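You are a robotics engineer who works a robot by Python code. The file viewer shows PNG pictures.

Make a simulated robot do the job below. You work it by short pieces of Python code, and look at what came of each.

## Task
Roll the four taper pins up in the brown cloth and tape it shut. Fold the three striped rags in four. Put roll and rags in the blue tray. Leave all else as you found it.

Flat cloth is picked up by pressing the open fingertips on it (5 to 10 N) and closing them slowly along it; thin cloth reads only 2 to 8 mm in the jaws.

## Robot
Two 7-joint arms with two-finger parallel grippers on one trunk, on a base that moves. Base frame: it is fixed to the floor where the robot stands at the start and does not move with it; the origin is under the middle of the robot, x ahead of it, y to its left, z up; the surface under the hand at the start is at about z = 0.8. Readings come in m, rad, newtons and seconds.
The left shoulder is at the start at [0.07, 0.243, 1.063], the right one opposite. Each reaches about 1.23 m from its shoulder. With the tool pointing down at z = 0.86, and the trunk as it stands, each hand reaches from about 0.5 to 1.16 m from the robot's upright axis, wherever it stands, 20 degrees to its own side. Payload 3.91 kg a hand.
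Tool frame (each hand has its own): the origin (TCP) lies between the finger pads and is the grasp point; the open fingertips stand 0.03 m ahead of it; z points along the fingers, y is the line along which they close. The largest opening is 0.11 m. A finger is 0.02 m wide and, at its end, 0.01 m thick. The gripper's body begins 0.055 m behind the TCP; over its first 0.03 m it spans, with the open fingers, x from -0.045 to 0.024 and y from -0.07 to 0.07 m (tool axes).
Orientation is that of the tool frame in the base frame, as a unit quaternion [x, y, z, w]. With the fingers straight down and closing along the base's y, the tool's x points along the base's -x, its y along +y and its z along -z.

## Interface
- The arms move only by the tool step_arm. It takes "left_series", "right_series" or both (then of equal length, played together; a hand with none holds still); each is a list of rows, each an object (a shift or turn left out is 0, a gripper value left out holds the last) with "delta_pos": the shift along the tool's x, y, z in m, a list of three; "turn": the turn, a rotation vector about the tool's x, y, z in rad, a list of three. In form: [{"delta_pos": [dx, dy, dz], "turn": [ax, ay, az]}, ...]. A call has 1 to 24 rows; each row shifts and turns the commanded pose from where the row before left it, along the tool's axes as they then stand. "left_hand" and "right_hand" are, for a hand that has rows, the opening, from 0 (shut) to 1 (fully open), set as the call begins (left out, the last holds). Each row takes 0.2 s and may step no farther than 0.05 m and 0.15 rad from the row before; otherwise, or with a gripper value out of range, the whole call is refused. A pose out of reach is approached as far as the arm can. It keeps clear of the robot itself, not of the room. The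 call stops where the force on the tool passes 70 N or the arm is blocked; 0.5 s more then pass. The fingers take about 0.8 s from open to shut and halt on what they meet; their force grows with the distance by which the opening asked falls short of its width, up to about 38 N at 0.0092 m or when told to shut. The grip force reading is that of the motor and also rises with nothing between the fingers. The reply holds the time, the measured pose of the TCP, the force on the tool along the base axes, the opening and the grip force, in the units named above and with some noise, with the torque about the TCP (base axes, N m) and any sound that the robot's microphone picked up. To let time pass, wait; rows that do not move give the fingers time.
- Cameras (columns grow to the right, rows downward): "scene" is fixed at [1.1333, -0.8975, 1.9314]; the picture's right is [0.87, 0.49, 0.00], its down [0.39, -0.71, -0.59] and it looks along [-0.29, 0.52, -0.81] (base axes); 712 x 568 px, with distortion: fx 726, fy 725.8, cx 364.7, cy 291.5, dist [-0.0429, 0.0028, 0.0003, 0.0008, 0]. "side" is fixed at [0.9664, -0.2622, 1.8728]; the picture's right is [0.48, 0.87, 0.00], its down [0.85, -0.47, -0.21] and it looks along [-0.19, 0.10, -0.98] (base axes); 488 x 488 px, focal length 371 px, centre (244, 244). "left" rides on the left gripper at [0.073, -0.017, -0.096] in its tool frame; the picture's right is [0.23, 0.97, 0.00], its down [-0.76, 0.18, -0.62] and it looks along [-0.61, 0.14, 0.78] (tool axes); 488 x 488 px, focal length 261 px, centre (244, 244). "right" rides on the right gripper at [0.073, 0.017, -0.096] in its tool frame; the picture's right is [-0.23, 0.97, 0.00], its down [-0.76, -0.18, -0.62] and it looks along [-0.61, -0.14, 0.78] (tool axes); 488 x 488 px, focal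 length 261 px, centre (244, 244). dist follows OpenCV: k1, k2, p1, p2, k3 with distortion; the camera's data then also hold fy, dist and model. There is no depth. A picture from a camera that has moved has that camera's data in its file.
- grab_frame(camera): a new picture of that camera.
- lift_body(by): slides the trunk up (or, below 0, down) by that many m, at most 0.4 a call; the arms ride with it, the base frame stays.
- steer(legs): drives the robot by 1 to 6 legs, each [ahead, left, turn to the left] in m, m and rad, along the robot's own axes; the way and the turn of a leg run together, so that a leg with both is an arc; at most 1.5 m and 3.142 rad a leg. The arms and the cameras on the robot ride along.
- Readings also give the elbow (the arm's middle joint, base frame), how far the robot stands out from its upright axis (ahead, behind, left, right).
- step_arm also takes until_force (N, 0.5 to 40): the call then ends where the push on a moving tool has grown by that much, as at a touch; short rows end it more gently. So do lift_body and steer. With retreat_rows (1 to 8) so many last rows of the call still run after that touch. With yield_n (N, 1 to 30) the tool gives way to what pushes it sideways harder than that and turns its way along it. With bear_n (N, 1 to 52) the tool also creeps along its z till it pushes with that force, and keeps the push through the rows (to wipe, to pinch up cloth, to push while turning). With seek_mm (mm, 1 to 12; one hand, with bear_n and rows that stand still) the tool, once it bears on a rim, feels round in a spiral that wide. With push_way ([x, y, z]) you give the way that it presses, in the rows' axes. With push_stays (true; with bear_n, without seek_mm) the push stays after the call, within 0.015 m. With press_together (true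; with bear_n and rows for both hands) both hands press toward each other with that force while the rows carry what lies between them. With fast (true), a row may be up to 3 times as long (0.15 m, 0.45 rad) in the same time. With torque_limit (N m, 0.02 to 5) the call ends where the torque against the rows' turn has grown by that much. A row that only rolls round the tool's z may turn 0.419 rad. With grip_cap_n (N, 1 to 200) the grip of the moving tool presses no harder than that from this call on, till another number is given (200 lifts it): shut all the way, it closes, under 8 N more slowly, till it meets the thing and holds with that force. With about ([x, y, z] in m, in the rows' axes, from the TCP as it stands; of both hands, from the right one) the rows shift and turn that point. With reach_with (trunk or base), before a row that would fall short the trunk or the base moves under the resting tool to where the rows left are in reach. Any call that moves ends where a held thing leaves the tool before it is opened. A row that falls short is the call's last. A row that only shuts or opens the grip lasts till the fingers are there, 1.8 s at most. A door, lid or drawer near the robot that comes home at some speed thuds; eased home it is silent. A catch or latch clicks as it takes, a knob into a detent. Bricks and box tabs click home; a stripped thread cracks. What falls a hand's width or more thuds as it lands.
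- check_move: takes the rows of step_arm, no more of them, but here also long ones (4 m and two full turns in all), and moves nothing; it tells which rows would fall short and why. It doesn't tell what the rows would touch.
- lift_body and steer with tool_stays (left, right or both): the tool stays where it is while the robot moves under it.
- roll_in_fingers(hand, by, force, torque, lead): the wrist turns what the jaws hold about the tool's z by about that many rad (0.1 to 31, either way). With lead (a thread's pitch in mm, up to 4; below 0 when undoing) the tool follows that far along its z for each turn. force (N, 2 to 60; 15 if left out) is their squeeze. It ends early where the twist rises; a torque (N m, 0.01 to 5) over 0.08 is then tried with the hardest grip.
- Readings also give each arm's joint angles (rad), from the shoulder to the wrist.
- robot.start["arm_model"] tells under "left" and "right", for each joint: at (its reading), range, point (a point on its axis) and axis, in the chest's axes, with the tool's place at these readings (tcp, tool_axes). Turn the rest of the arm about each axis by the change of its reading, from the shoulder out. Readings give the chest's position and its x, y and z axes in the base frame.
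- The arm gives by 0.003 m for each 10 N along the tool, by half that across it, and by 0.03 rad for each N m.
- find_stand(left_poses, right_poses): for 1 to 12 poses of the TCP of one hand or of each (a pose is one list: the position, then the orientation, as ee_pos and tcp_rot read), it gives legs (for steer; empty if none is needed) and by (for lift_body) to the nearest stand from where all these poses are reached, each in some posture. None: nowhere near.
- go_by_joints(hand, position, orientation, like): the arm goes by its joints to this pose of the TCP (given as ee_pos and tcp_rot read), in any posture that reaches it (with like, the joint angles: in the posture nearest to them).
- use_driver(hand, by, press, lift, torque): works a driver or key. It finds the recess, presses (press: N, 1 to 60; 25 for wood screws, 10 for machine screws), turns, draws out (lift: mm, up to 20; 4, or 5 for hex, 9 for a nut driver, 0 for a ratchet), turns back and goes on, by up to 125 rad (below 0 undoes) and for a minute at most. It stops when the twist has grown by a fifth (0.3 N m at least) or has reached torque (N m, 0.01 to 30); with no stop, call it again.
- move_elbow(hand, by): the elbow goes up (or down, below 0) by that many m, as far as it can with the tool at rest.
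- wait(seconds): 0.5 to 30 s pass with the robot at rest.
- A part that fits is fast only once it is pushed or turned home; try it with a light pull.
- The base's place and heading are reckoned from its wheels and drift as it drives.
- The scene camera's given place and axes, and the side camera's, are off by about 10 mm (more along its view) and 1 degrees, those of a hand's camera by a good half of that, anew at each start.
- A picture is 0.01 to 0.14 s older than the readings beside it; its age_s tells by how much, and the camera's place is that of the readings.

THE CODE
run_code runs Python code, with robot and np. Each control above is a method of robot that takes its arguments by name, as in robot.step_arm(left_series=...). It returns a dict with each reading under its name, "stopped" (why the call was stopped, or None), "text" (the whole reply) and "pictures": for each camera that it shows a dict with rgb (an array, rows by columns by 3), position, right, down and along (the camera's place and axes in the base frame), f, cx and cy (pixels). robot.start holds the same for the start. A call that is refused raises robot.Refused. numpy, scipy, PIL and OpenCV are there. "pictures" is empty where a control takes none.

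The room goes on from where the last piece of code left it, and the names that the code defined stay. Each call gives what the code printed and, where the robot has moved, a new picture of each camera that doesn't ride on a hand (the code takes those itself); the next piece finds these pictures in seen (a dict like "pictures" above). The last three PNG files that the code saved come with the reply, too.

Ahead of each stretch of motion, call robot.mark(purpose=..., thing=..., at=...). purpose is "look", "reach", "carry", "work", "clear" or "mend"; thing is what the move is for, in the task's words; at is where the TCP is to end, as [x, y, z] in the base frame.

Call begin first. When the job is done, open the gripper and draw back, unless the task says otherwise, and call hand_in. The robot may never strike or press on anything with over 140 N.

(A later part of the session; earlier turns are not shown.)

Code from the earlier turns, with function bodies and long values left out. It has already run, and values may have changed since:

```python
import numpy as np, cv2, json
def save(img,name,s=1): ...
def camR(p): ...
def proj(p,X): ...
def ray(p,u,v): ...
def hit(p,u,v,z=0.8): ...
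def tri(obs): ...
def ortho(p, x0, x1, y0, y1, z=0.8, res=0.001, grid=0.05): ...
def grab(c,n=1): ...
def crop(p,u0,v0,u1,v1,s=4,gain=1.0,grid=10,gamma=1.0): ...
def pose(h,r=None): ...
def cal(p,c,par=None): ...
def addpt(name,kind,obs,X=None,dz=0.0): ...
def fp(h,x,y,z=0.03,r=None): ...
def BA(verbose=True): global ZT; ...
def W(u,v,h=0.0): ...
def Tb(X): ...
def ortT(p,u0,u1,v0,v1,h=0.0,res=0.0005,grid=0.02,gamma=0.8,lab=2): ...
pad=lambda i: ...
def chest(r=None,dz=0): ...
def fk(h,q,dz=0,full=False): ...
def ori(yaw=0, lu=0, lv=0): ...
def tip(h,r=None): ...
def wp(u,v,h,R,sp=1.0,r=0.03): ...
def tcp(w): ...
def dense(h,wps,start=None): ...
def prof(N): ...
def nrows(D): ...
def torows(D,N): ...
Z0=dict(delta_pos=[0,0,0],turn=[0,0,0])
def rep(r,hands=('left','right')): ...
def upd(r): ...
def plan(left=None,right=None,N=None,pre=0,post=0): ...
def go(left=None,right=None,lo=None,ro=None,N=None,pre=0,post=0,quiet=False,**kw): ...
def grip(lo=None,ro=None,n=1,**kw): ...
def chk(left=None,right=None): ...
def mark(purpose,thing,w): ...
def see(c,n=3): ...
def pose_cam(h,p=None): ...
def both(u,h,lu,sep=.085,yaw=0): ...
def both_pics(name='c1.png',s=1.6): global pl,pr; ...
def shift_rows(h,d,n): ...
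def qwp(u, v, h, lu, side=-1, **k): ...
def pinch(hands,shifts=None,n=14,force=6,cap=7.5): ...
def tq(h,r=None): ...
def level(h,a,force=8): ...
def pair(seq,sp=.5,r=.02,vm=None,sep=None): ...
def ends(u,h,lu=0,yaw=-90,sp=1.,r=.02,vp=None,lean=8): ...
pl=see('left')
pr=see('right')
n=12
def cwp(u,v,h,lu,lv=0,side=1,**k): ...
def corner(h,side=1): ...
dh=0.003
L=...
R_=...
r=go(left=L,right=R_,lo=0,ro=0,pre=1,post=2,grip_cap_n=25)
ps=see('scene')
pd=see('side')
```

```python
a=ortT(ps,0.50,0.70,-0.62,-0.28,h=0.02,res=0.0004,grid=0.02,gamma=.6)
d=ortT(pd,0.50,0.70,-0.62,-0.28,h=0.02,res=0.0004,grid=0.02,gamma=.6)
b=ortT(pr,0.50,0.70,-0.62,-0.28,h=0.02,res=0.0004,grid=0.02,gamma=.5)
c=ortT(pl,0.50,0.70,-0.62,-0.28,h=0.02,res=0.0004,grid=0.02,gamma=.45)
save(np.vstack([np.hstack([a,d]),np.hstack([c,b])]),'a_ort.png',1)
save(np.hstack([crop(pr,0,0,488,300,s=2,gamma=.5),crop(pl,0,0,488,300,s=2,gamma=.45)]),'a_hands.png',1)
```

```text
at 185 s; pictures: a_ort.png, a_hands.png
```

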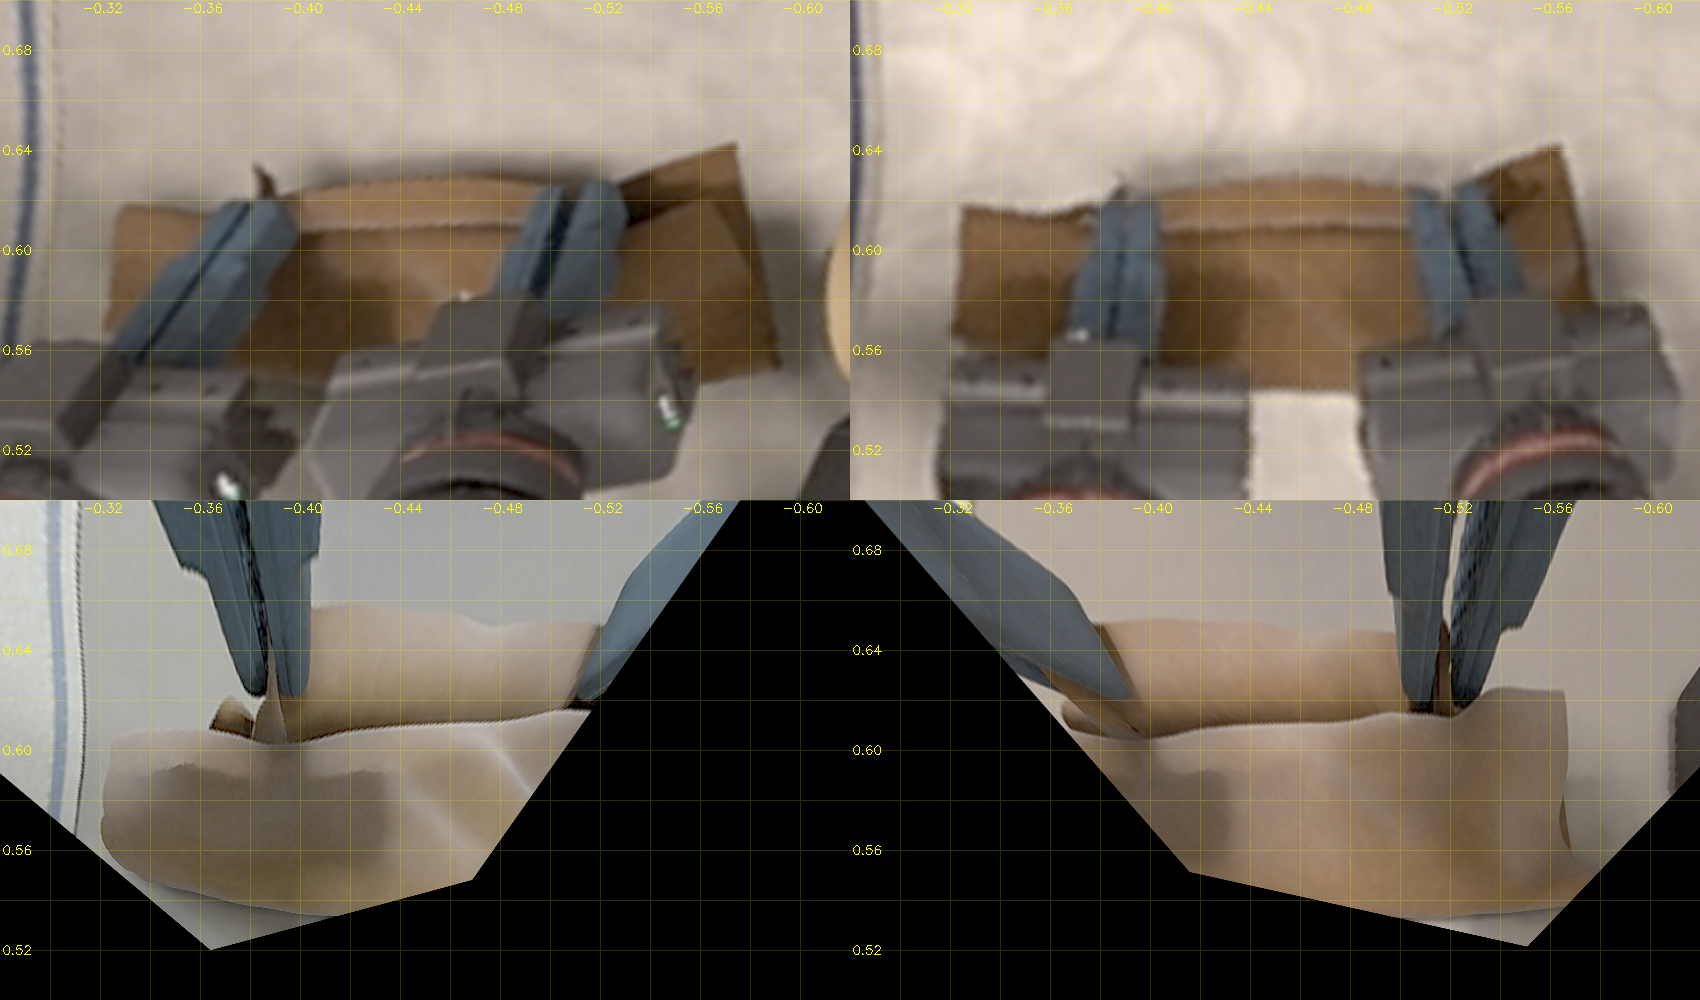

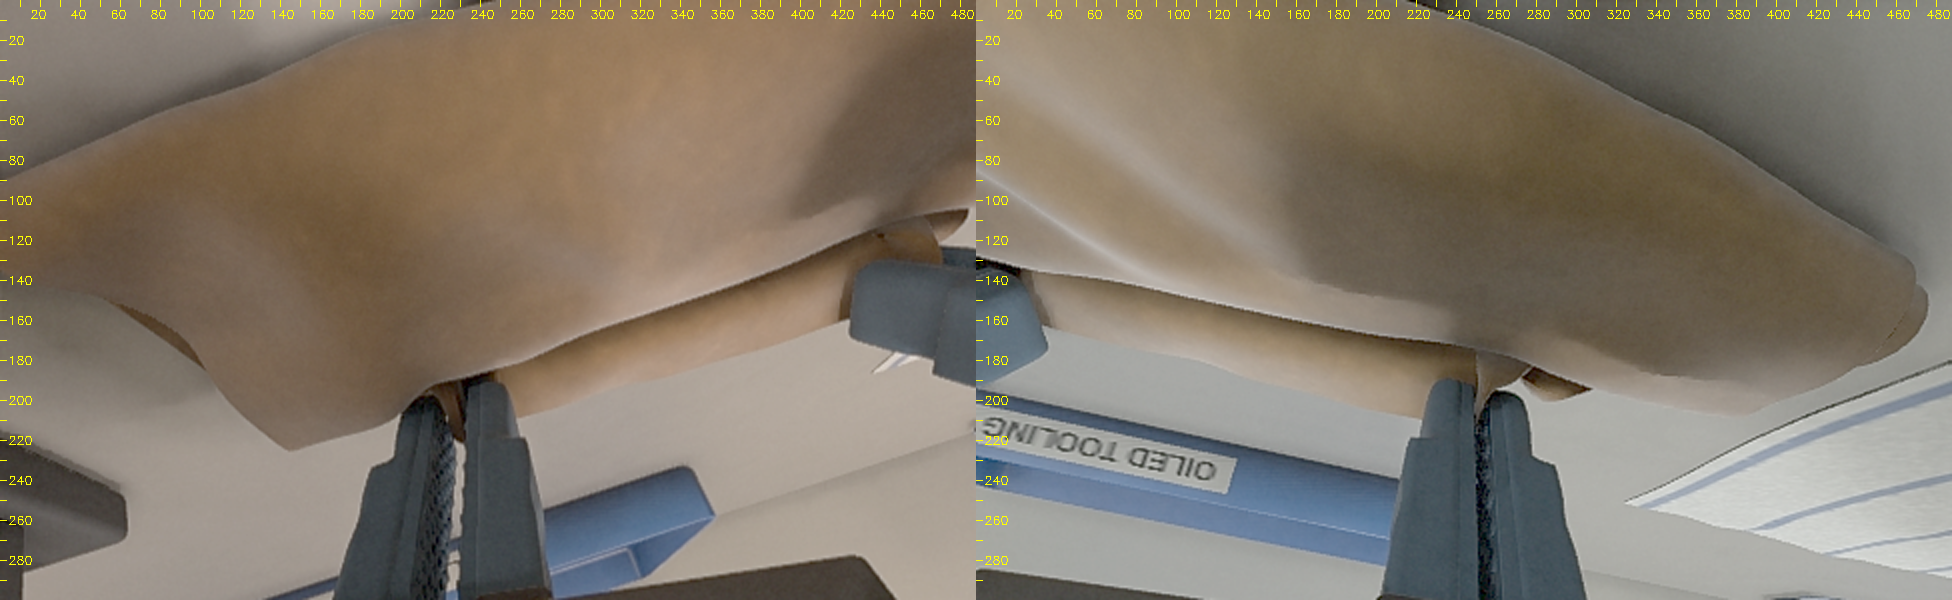

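```python
L=[cwp(0.598,-0.392,0.031+dh*0,-44,5,sp=.2,r=.005),cwp(0.586,-0.392,0.032,-48,6,sp=.2)]
R_=[cwp(0.604,-0.516,0.030,-39,-11,sp=.2,r=.003),cwp(0.592,-0.516,0.032,-46,-10,sp=.2)]
print(chk(left=L,right=R_)['text'])
mark('work','brown cloth: draw the loose end over the top',L[-1])
r=go(left=L,right=R_,post=3)
print(corner('left'),corner('right'))
def views(h=0.02,u0=.50,u1=.70,v0=-.62,v1=-.28):
    global ps,pd,pr,pl
    ps=see('scene'); pd=see('side'); pr=see('right'); pl=see('left')
    a=ortT(ps,u0,u1,v0,v1,h=h,res=0.0004,grid=0.02,gamma=.6)
    d=ortT(pd,u0,u1,v0,v1,h=h,res=0.0004,grid=0.02,gamma=.6)
    save(np.hstack([a,d]),'a_ort.png',1)
    save(np.hstack([crop(pr,0,0,488,330,s=2,gamma=.55),crop(pl,0,0,488,330,s=2,gamma=.5)]),'a_hands.png',1)
views(0.025)
```

```text
every row is in reach
every row is in reach
t=187.1 stop=None
  left tip=[ 0.5918 -0.3922  0.04  ] open=0.0022 grip=22.1 F=[ 0.5  0.5 -0.4]
  right tip=[ 0.5987 -0.5167  0.0395] open=0.0070 grip=23.2 F=[ 0.2 -0.  -0.8]
  left joints allow a turn about the tool's z of: [2.618, -1.396] | right joints allow a turn about the tool's z of: [5.411, -0.524]
[ 0.58502692 -0.39216874  0.03261983] [ 0.59175224 -0.51677853  0.03232716]
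at 188 s; pictures: scene, side, a_ort.png, a_hands.png
```

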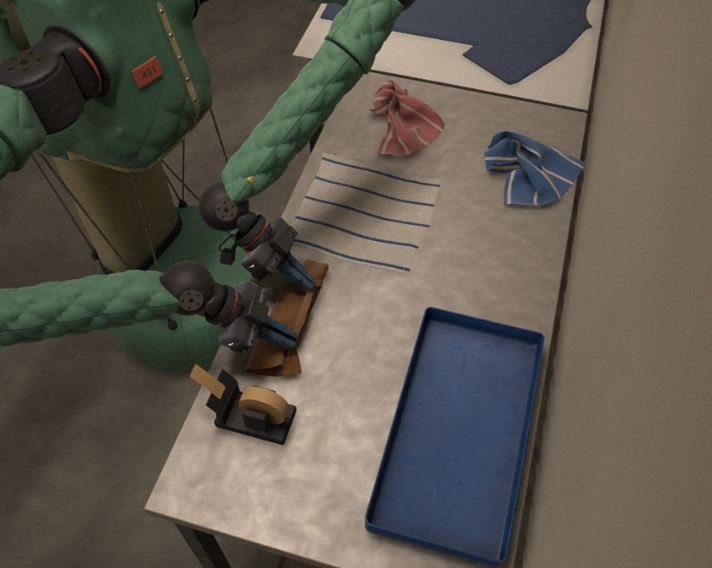

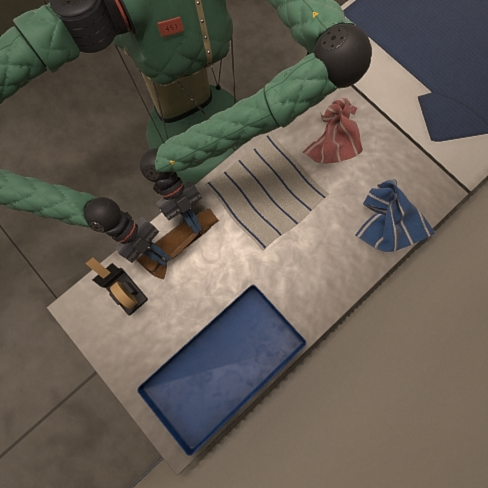

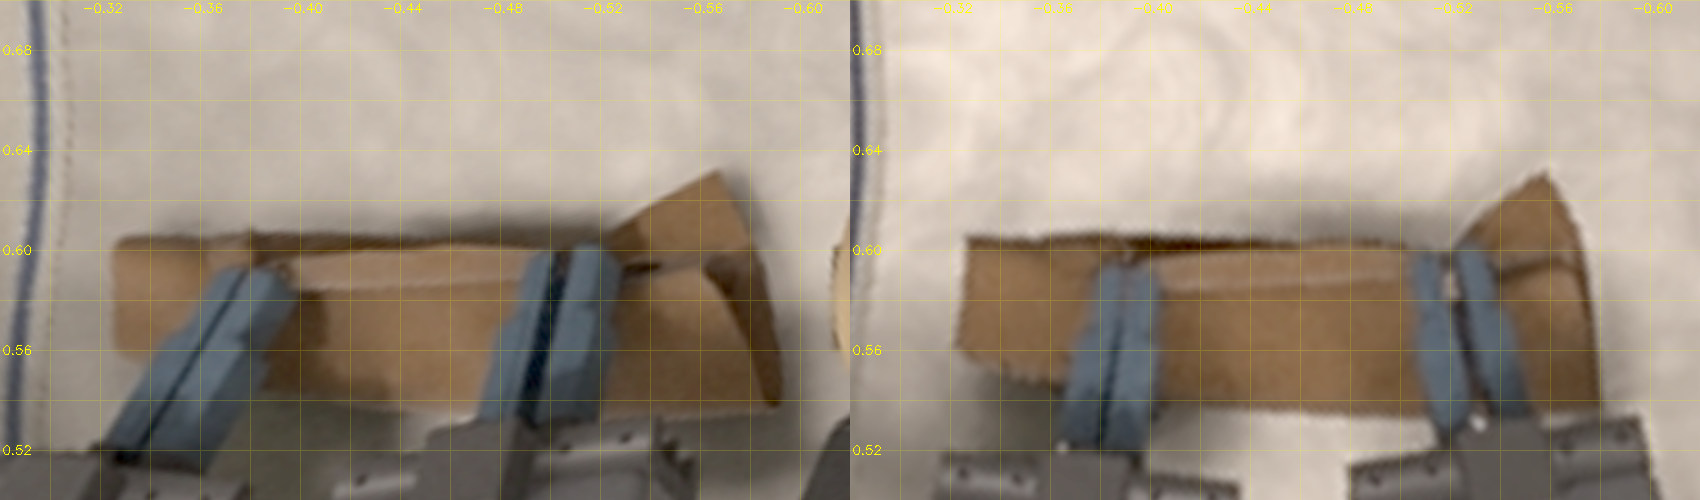

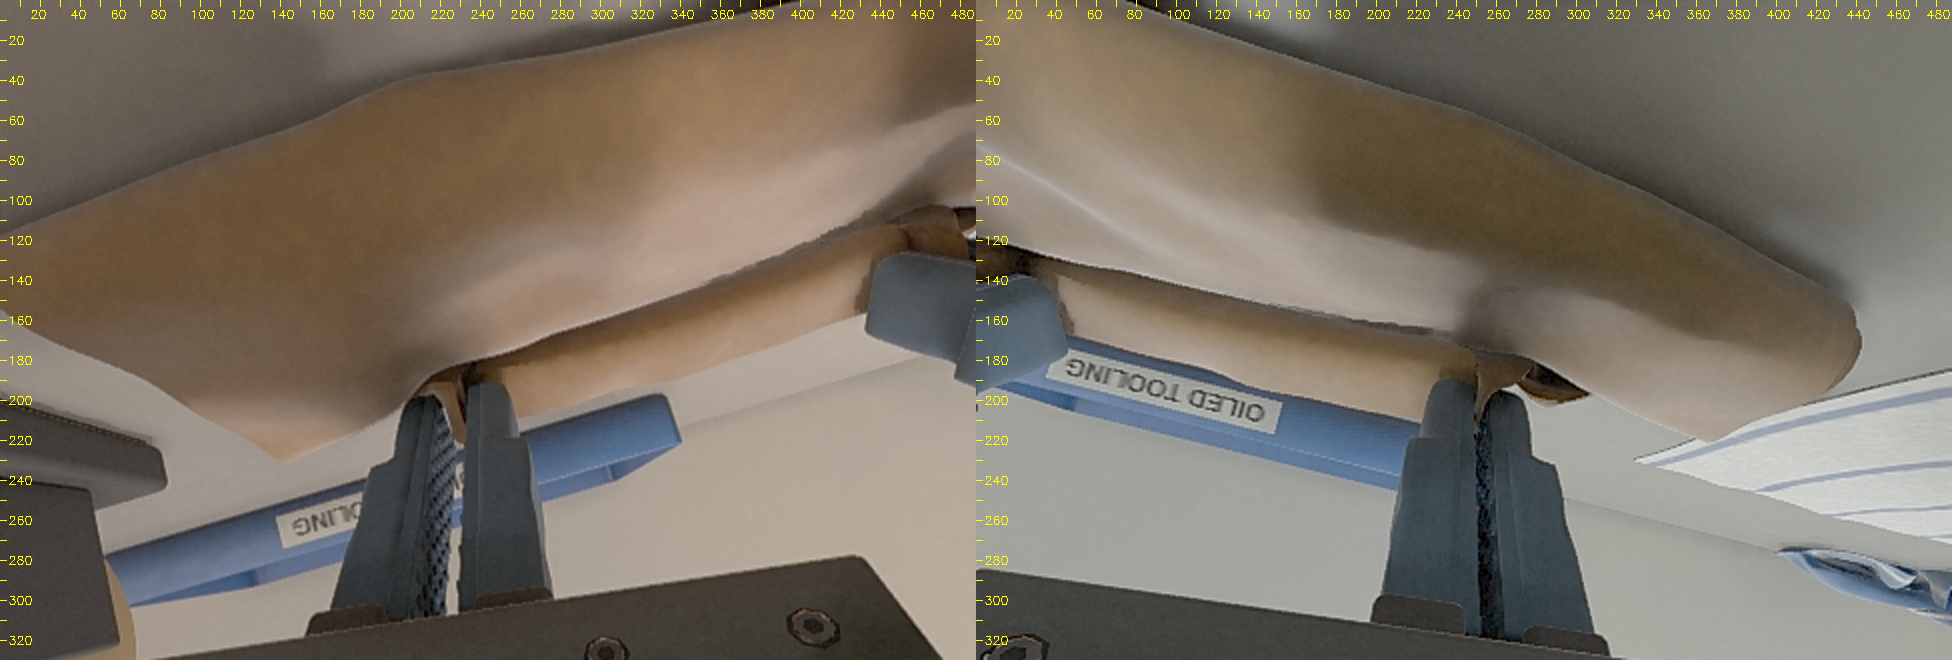

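```python
L=[cwp(0.576,-0.392,0.032,-58,6,sp=.25,r=.005),cwp(0.566,-0.392,0.029,-68,6,sp=.25)]
R_=[cwp(0.582,-0.5165,0.032,-57,-9,sp=.25,r=.003),cwp(0.572,-0.5165,0.029,-68,-9,sp=.25)]
c_=chk(left=L,right=R_)['text']
if 'every row' in c_:
    mark('work','brown cloth: draw the loose end over the top',L[-1])
    r=go(left=L,right=R_,post=3)
    print(corner('left'),corner('right'))
    views(0.025,.48,.68)
```

```text
every row is in reach
t=193.3 stop=None
  left tip=[ 0.5699 -0.3921  0.0379] open=0.0022 grip=22.0 F=[ 0.3  0.8 -0.4]
  right tip=[ 0.5763 -0.5163  0.038 ] open=0.0070 grip=23.6 F=[-0.4 -0.2 -0.1]
  left joints allow a turn about the tool's z of: [0.873, -1.047] | right joints allow a turn about the tool's z of: [4.712, -1.047]
[ 0.56614976 -0.39209167  0.02864397] [ 0.57252172 -0.51629909  0.02873629]
at 193 s; pictures: scene, side, a_ort.png, a_hands.png
```

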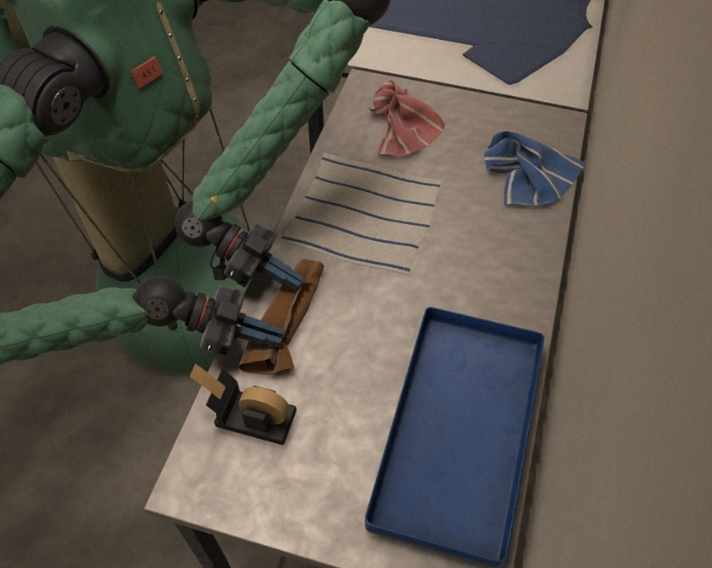

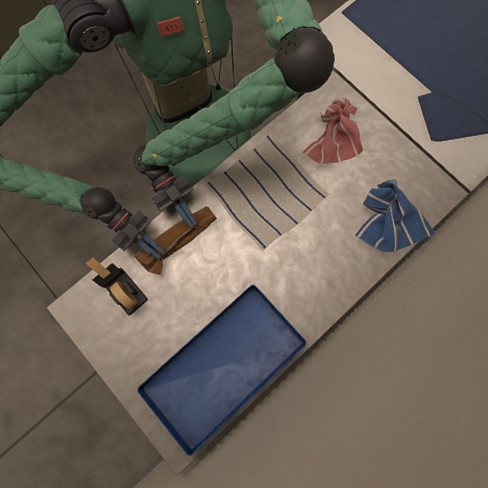

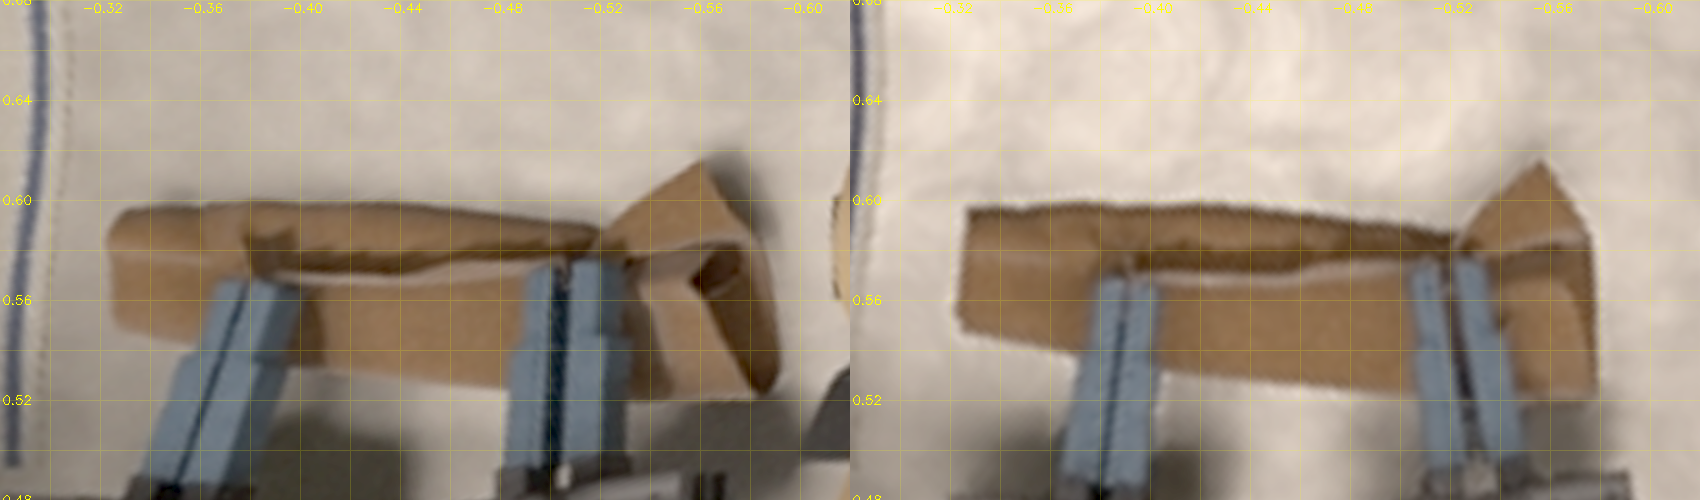

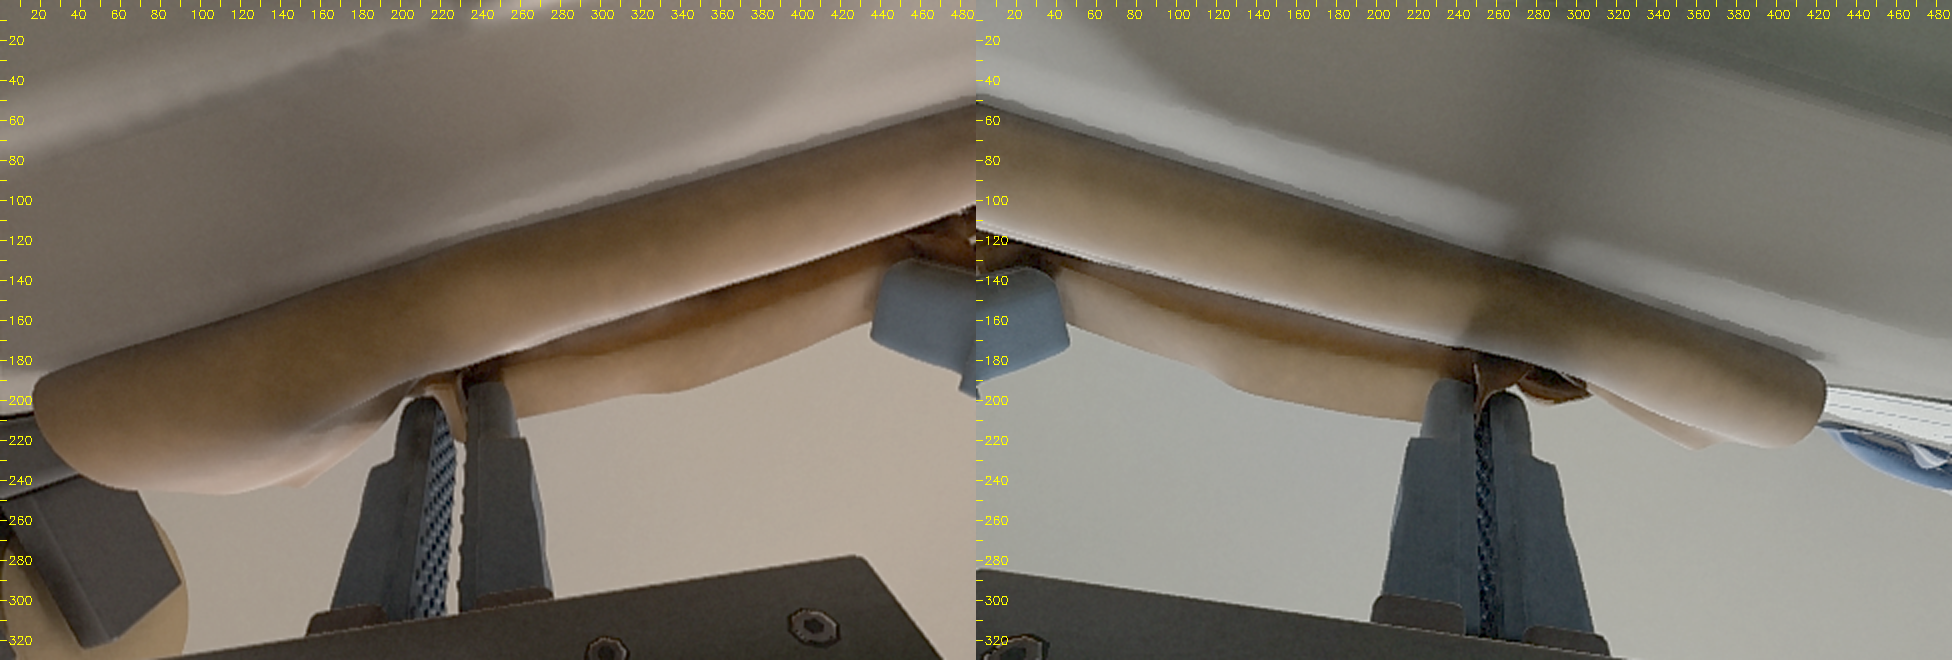

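```python
L=[cwp(0.548,-0.392,0.033,-66,6,sp=.3,r=.005),cwp(0.515,-0.388,0.070,-50,6,sp=.6)]
R_=[cwp(0.554,-0.5165,0.033,-66,-9,sp=.3,r=.005),cwp(0.515,-0.520,0.075,-50,-7,sp=.6)]
mark('clear','brown cloth roll',L[-1])
grip(lo=0.02,ro=0.022)
r=go(left=L,right=R_,post=1)
views(0.022,.48,.68)
```

```text
t=194.0 stop=None
  left tip=[ 0.5695 -0.3917  0.0377] open=0.0200 grip=0.1 F=[-0.5  0.9 -0.1]
  right tip=[ 0.5761 -0.5166  0.0382] open=0.0219 grip=0.0 F=[-0.9 -0.8 -0.2]
  left joints allow a turn about the tool's z of: [0.873, -1.047] | right joints allow a turn about the tool's z of: [4.712, -1.047]
t=195.8 stop=None
  left tip=[ 0.5215 -0.3883  0.0781] open=0.0200 grip=0.0 F=[-0.5  0.5  0. ]
  right tip=[ 0.5216 -0.5196  0.0827] open=0.0219 grip=0.0 F=[-0.5 -0.5  0. ]
  left joints allow a turn about the tool's z of: [2.618, -1.047] | right joints allow a turn about the tool's z of: [6.283, -0.524]
at 196 s; pictures: scene, side, a_ort.png, a_hands.png
```

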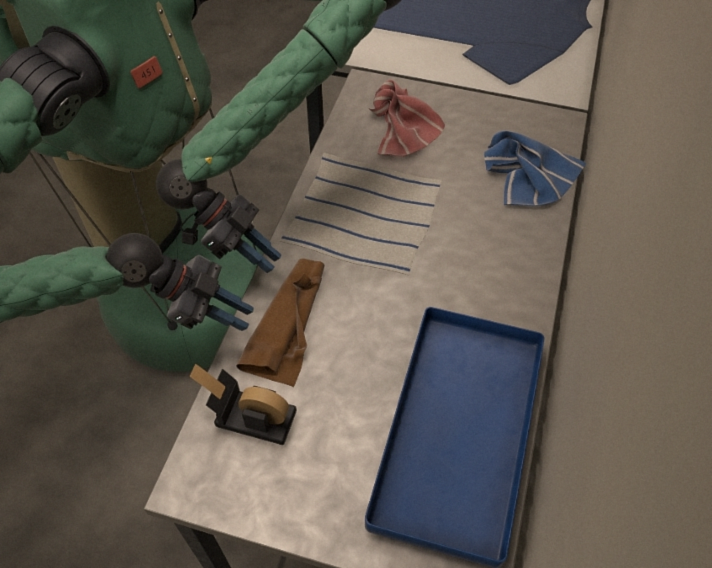

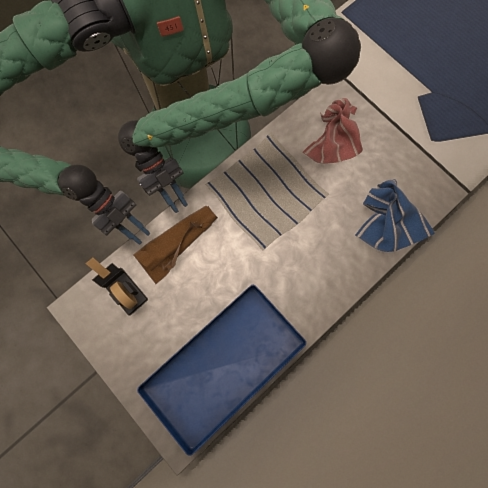

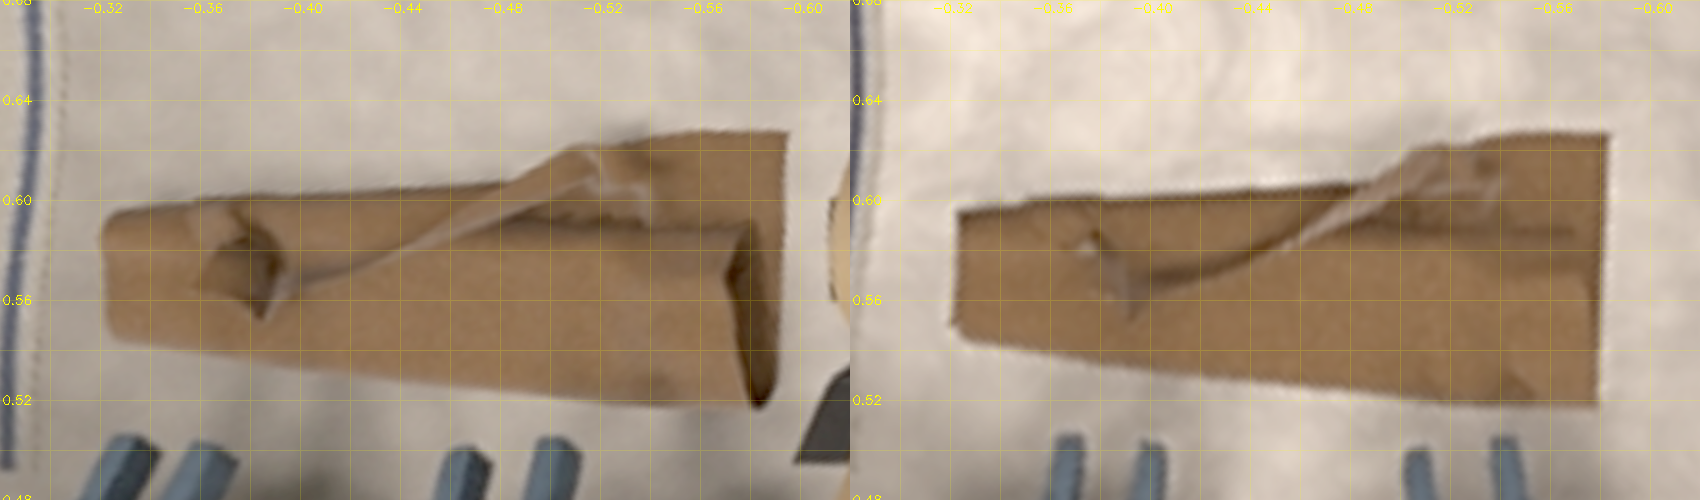

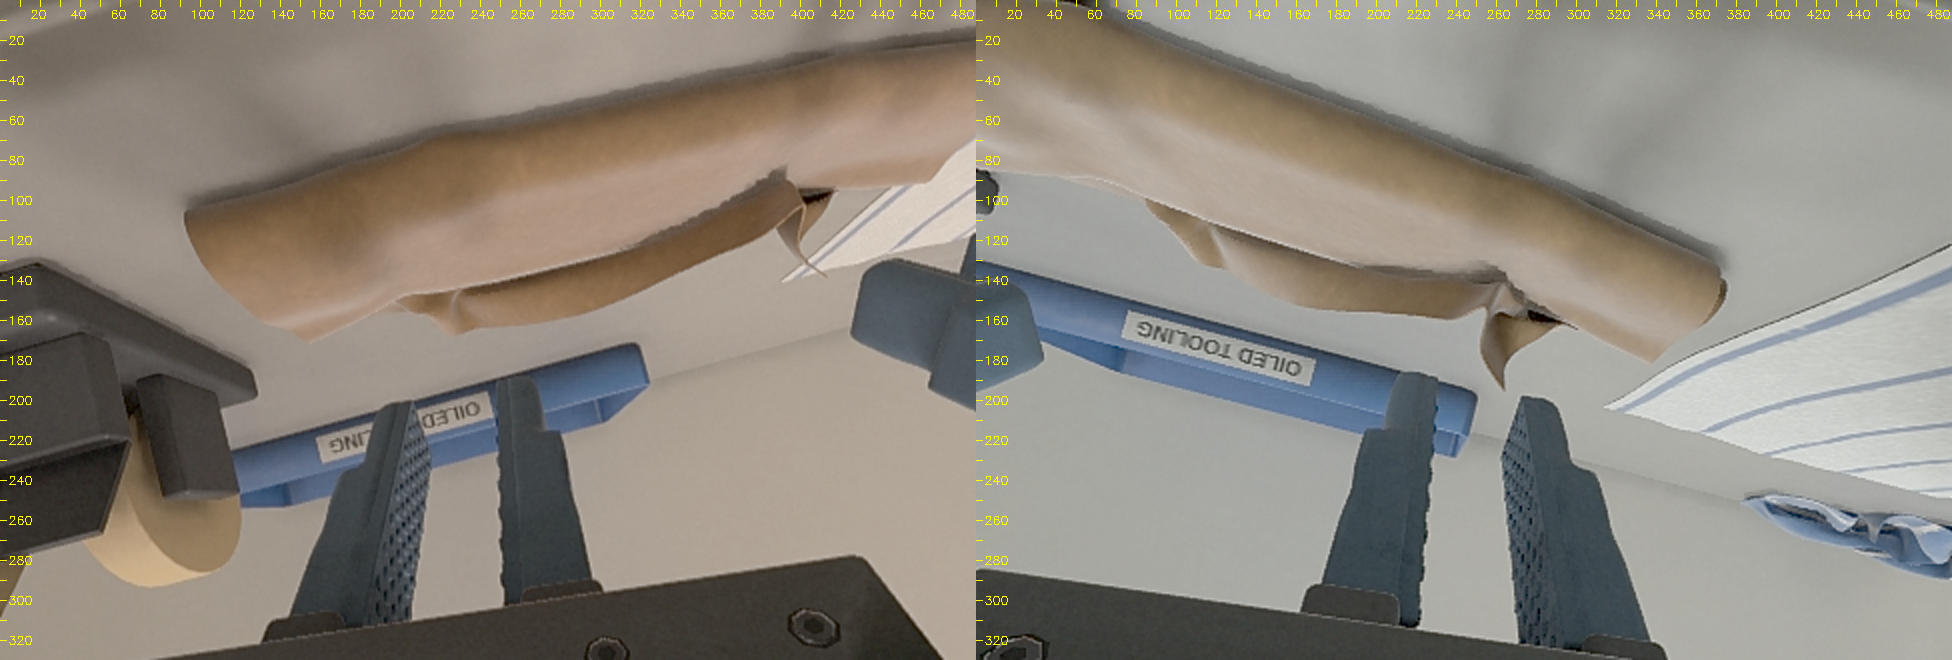

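```python
dT=np.array([0.5306-0.4874,0.069-0.1245]); dT/=np.linalg.norm(dT); T0=np.array([0.4874,0.1245]); VT=-0.662
def tpt(s): q=T0+dT*s; return q[0],VT,q[1]
RTAPE=ori(-90,-38,0)
L=[wp(0.575,-0.41,0.088,ori(-40,-20,3)),wp(0.632,-0.468,0.06,ori(-88,6,0)),wp(0.634,-0.472,0.021,ori(-90,8,0),sp=.6)]
R_=[wp(0.485,-0.555,0.135,ori(-35,-44,-3)),wp(*tpt(-0.05),RTAPE),wp(*tpt(-0.025),RTAPE,sp=.5)]
c_=chk(left=L,right=R_)['text']
if 'every row' in c_:
    mark('reach','tape strip (right); flap of the brown cloth (left)',R_[-1])
    r=go(left=L,right=R_,lo=0,ro=0.026,post=1)
    views(0.022,.46,.68,-.72,-.30)
```

```text
every row is in reach
t=199.5 stop=None
  left tip=[ 0.6337 -0.4722  0.0205] open=0.0003 grip=0.1 F=[ 0.2  0.7 -0.3]
  right tip=[ 0.4723 -0.6618  0.1437] open=0.0259 grip=0.1 F=[-0.9 -0.3 -0.1]
  left joints allow a turn about the tool's z of: [2.967, -3.142] | right joints allow a turn about the tool's z of: [4.538, -1.745]
at 199 s; pictures: scene, side, a_hands.png
```

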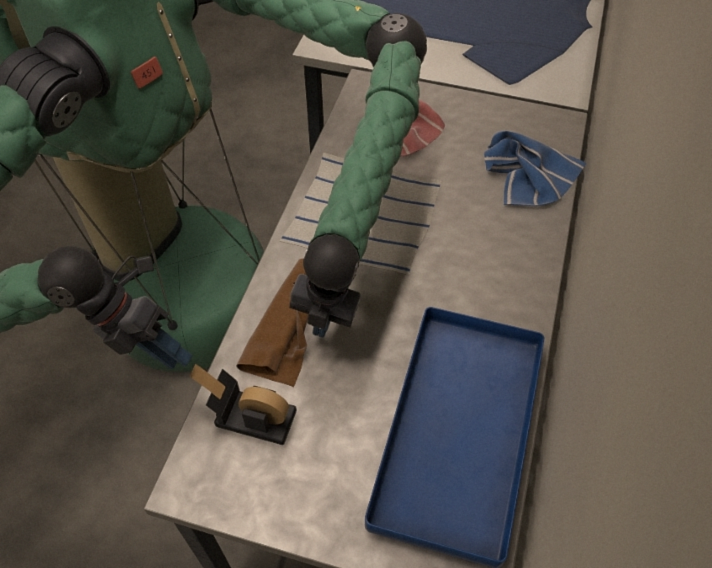

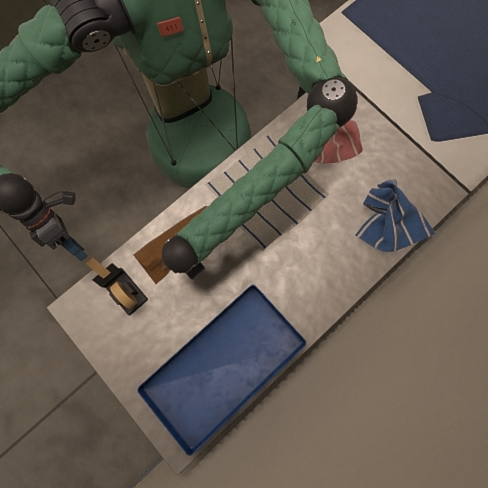

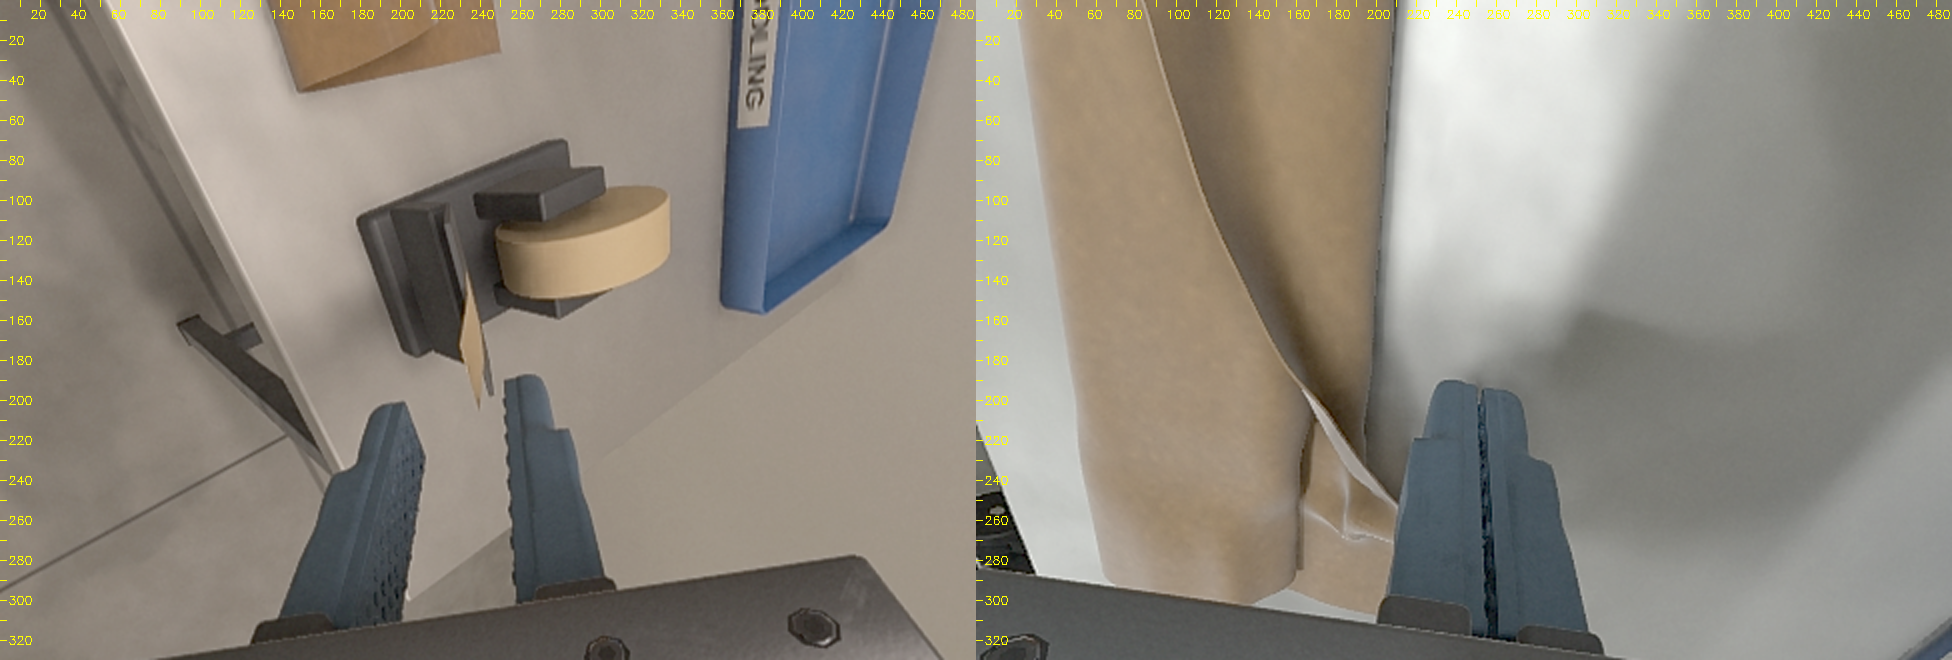

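```python
import cv2
from PIL import Image
def over(p,box,s,polys,gamma=.6):
    im=np.ascontiguousarray(crop(p,*box,s=s,gamma=gamma)).copy()
    for pts,col in polys:
        q=np.array([np.array(proj(p,X)).ravel()[:2] for X in pts])
        q=((q-np.array(box[:2])+0.5)*s).round().astype(np.int32)
        cv2.polylines(im,[q],True,col,1)
    return im
tp=[W(0.4874,VT+.012,0.1245),W(0.4874,VT-.012,0.1245),W(0.5306,VT-.012,0.069),W(0.5306,VT+.012,0.069)]
a=over(pr,(190,110,290,230),8,[(tp,(255,0,0))])
b=over(ps,(170,340,250,436),10,[(tp,(255,0,0))])
save(np.hstack([a,b]),'a_tape.png',1)
```

```text
at 199 s; pictures: a_tape.png
```

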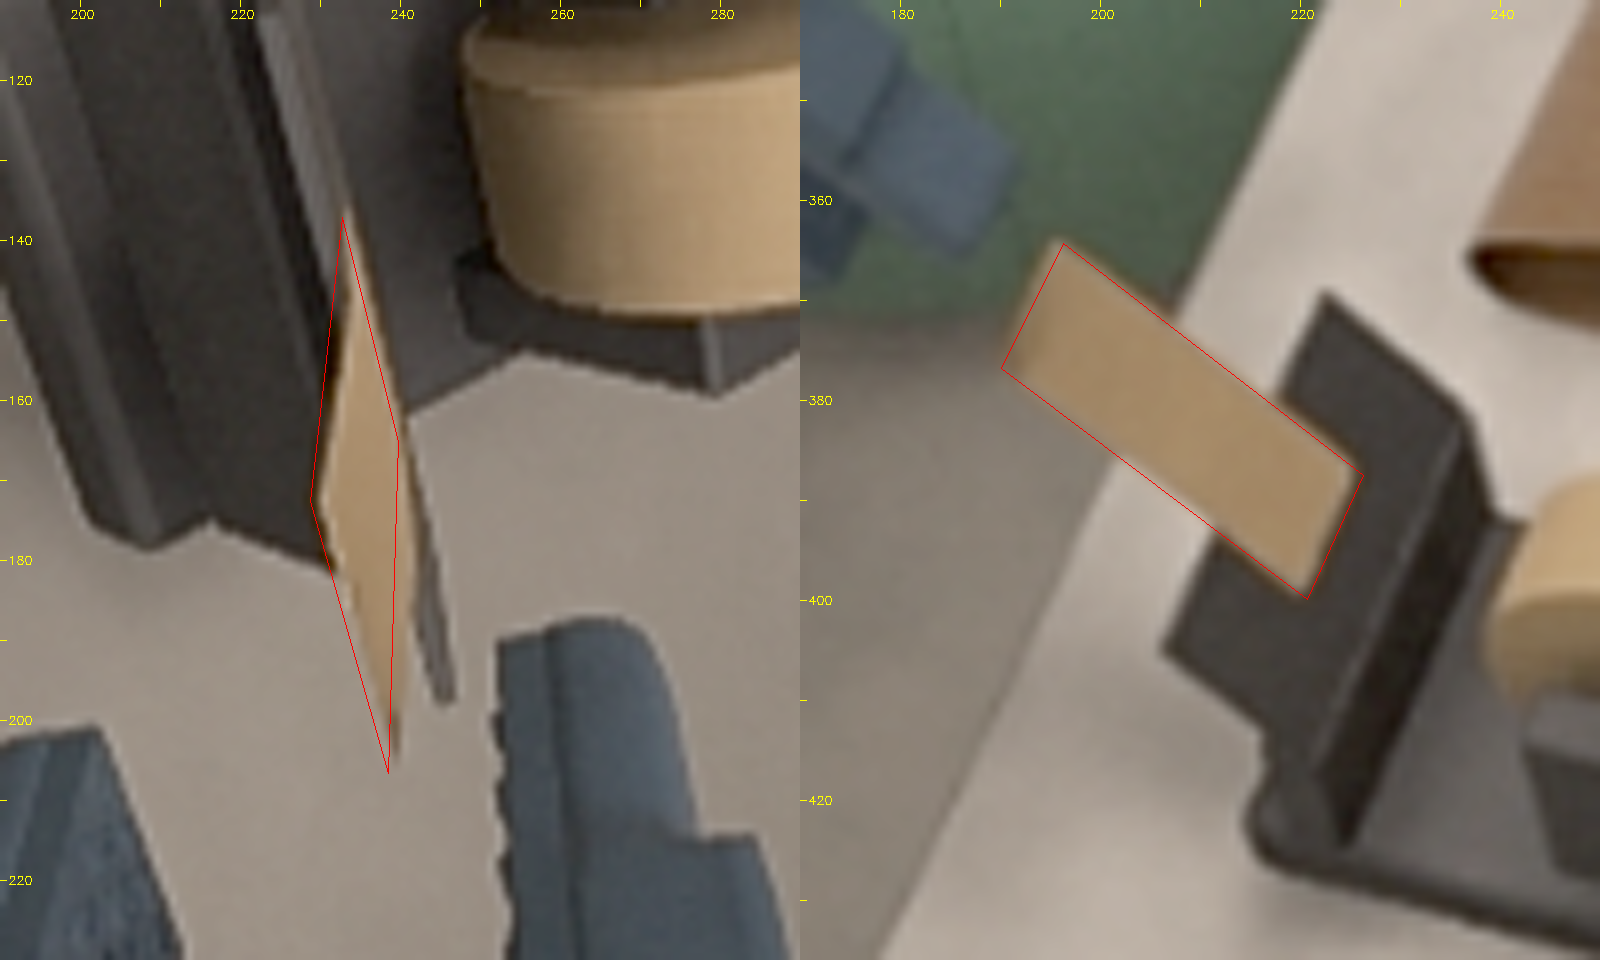

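```python
RL=ori(-90,8,0)
L=[wp(0.615,-0.472,0.025,RL,sp=.3,r=.005),wp(0.602,-0.472,0.031,RL,sp=.3,r=.005),wp(0.578,-0.472,0.031,RL,sp=.3,r=.005),wp(0.567,-0.472,0.027,RL,sp=.25)]
R_=[wp(*tpt(0.017),RTAPE,sp=.25)]
mark('reach','tape strip (right); flap of the brown cloth (left)',R_[-1])
r=go(left=L,right=R_,post=1)
r=upd(robot.step_arm(right_series=[Z0]*2,right_hand=0,grip_cap_n=200)); rep(r,['left','right'])
views(0.022,.46,.68,-.72,-.30)
```

```text
t=201.4 stop=None
  left tip=[ 0.5672 -0.4714  0.0275] open=0.0003 grip=0.0 F=[ 0.1  0.4 -0.4]
  right tip=[ 0.4981 -0.6618  0.1112] open=0.0259 grip=0.1 F=[-0.9 -0.4  0.2]
  left joints allow a turn about the tool's z of: [3.142, -3.316] | right joints allow a turn about the tool's z of: [4.538, -1.745]
t=202.4 stop=None
  left tip=[ 0.5673 -0.4713  0.0274] open=0.0003 grip=0.1 F=[-0.   0.3 -0.5]
  right tip=[ 0.4979 -0.6625  0.1114] open=0.0016 grip=37.8 F=[-1.2 -0.6  0.2]
  right joints allow a turn about the tool's z of: [4.538, -1.745]
at 202 s; pictures: scene, side, a_hands.png
```

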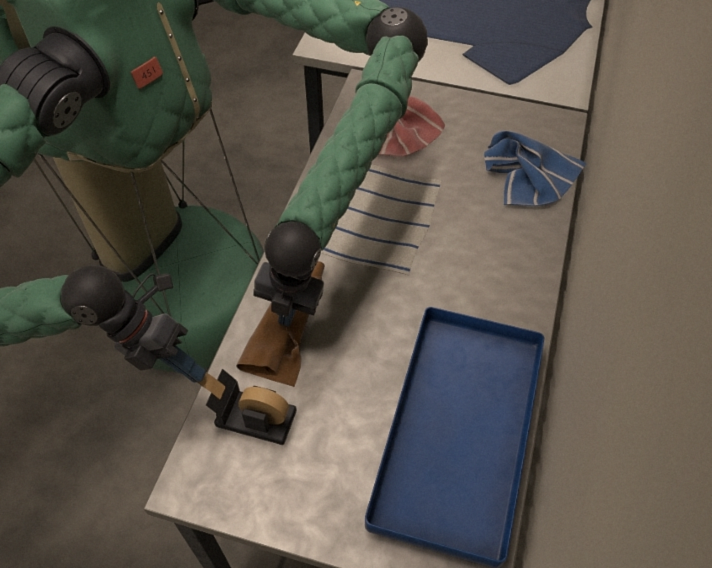

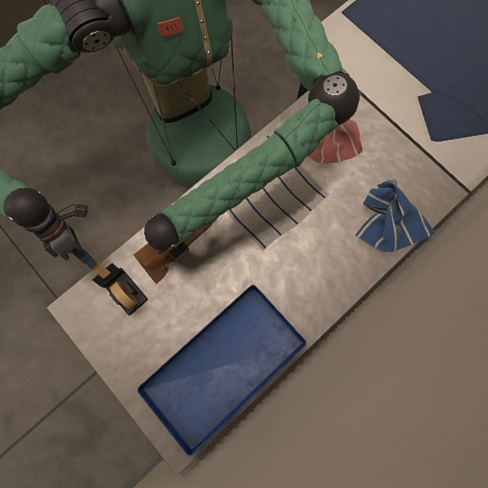

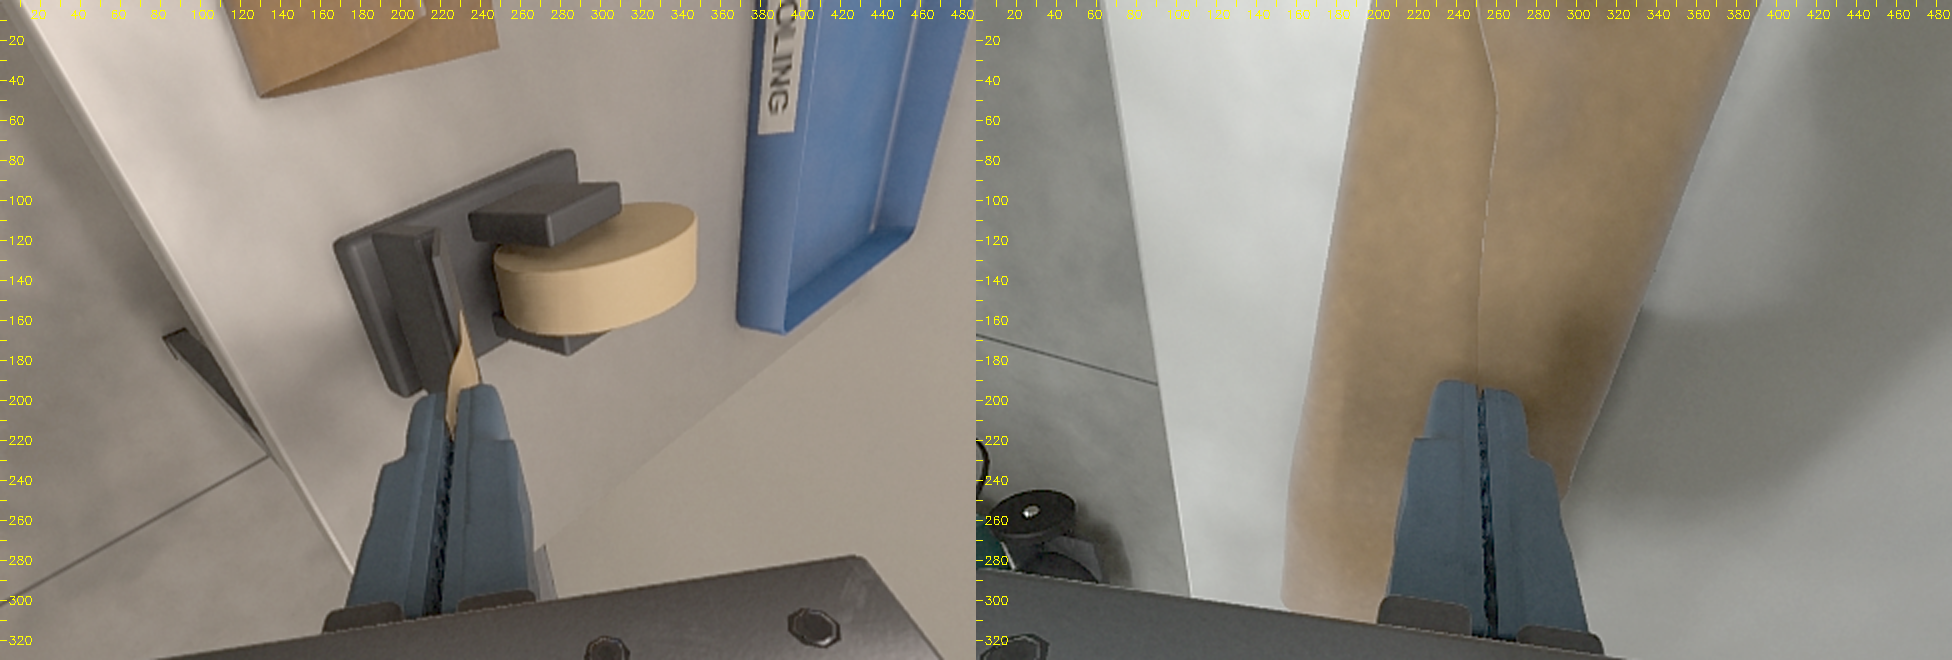

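```python
R_=[wp(0.512,VT,0.119,ori(-90,-31,0),sp=.25,r=.005),wp(0.528,VT,0.123,ori(-90,-24,0),sp=.25,r=.005),wp(0.532,VT,0.152,ori(-90,-26,0),sp=.3)]
mark('work','tape strip: peel it off the dispenser',R_[-1])
r=go(right=R_,until_force=12)
print(r['text'][-600:])
views(0.022,.46,.68,-.72,-.30)
save(np.hstack([crop(ps,150,290,330,450,s=5,gamma=.7),ortT(pl,0.50,0.66,-.54,-.38,h=0.022,res=0.0002,grid=0.01,gamma=.8)]),'a_scene.png',1)
```

```text
t=206.1 stop=None
  right tip=[ 0.5319 -0.6621  0.1515] open=0.0016 grip=38.1 F=[-0.8 -0.1 -0.1]
  right joints allow a turn about the tool's z of: [4.189, -1.745]
9754]
right_tcp_rot: [0.608, 0.762, 0.174, 0.139]
right_ft_force: [-0.8, -0.3, -0.1]
right_ft_torque: [0.05, -0.16, 0.0]
right_opening: 0.0016
right_finger_force: 38.1
right_joint angles: [-0.206, 1.71, 0.307, 2.096, -1.569, 1.162, -1.203]
right_elbow: [0.122, -0.777, 1.141]
right joints allow a turn about the tool's z of: [4.189, -1.745]
trunk travel left (down, up): [-0.508, 0.432]
robot x, y, heading: [-0.0007, 0.0014, -0.003]
stands out: [0.74, 0.27, 0.31, 0.87]
chest position: [0.0088, -0.0062, 1.0628]
chest axes: [[1.0, 0.0001, -0.0083], [-0.0001, 1.0, 0.0059], [0.0083, -0.0059, 0.9999]]
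at 206 s; pictures: scene, side, a_hands.png, a_scene.png
```

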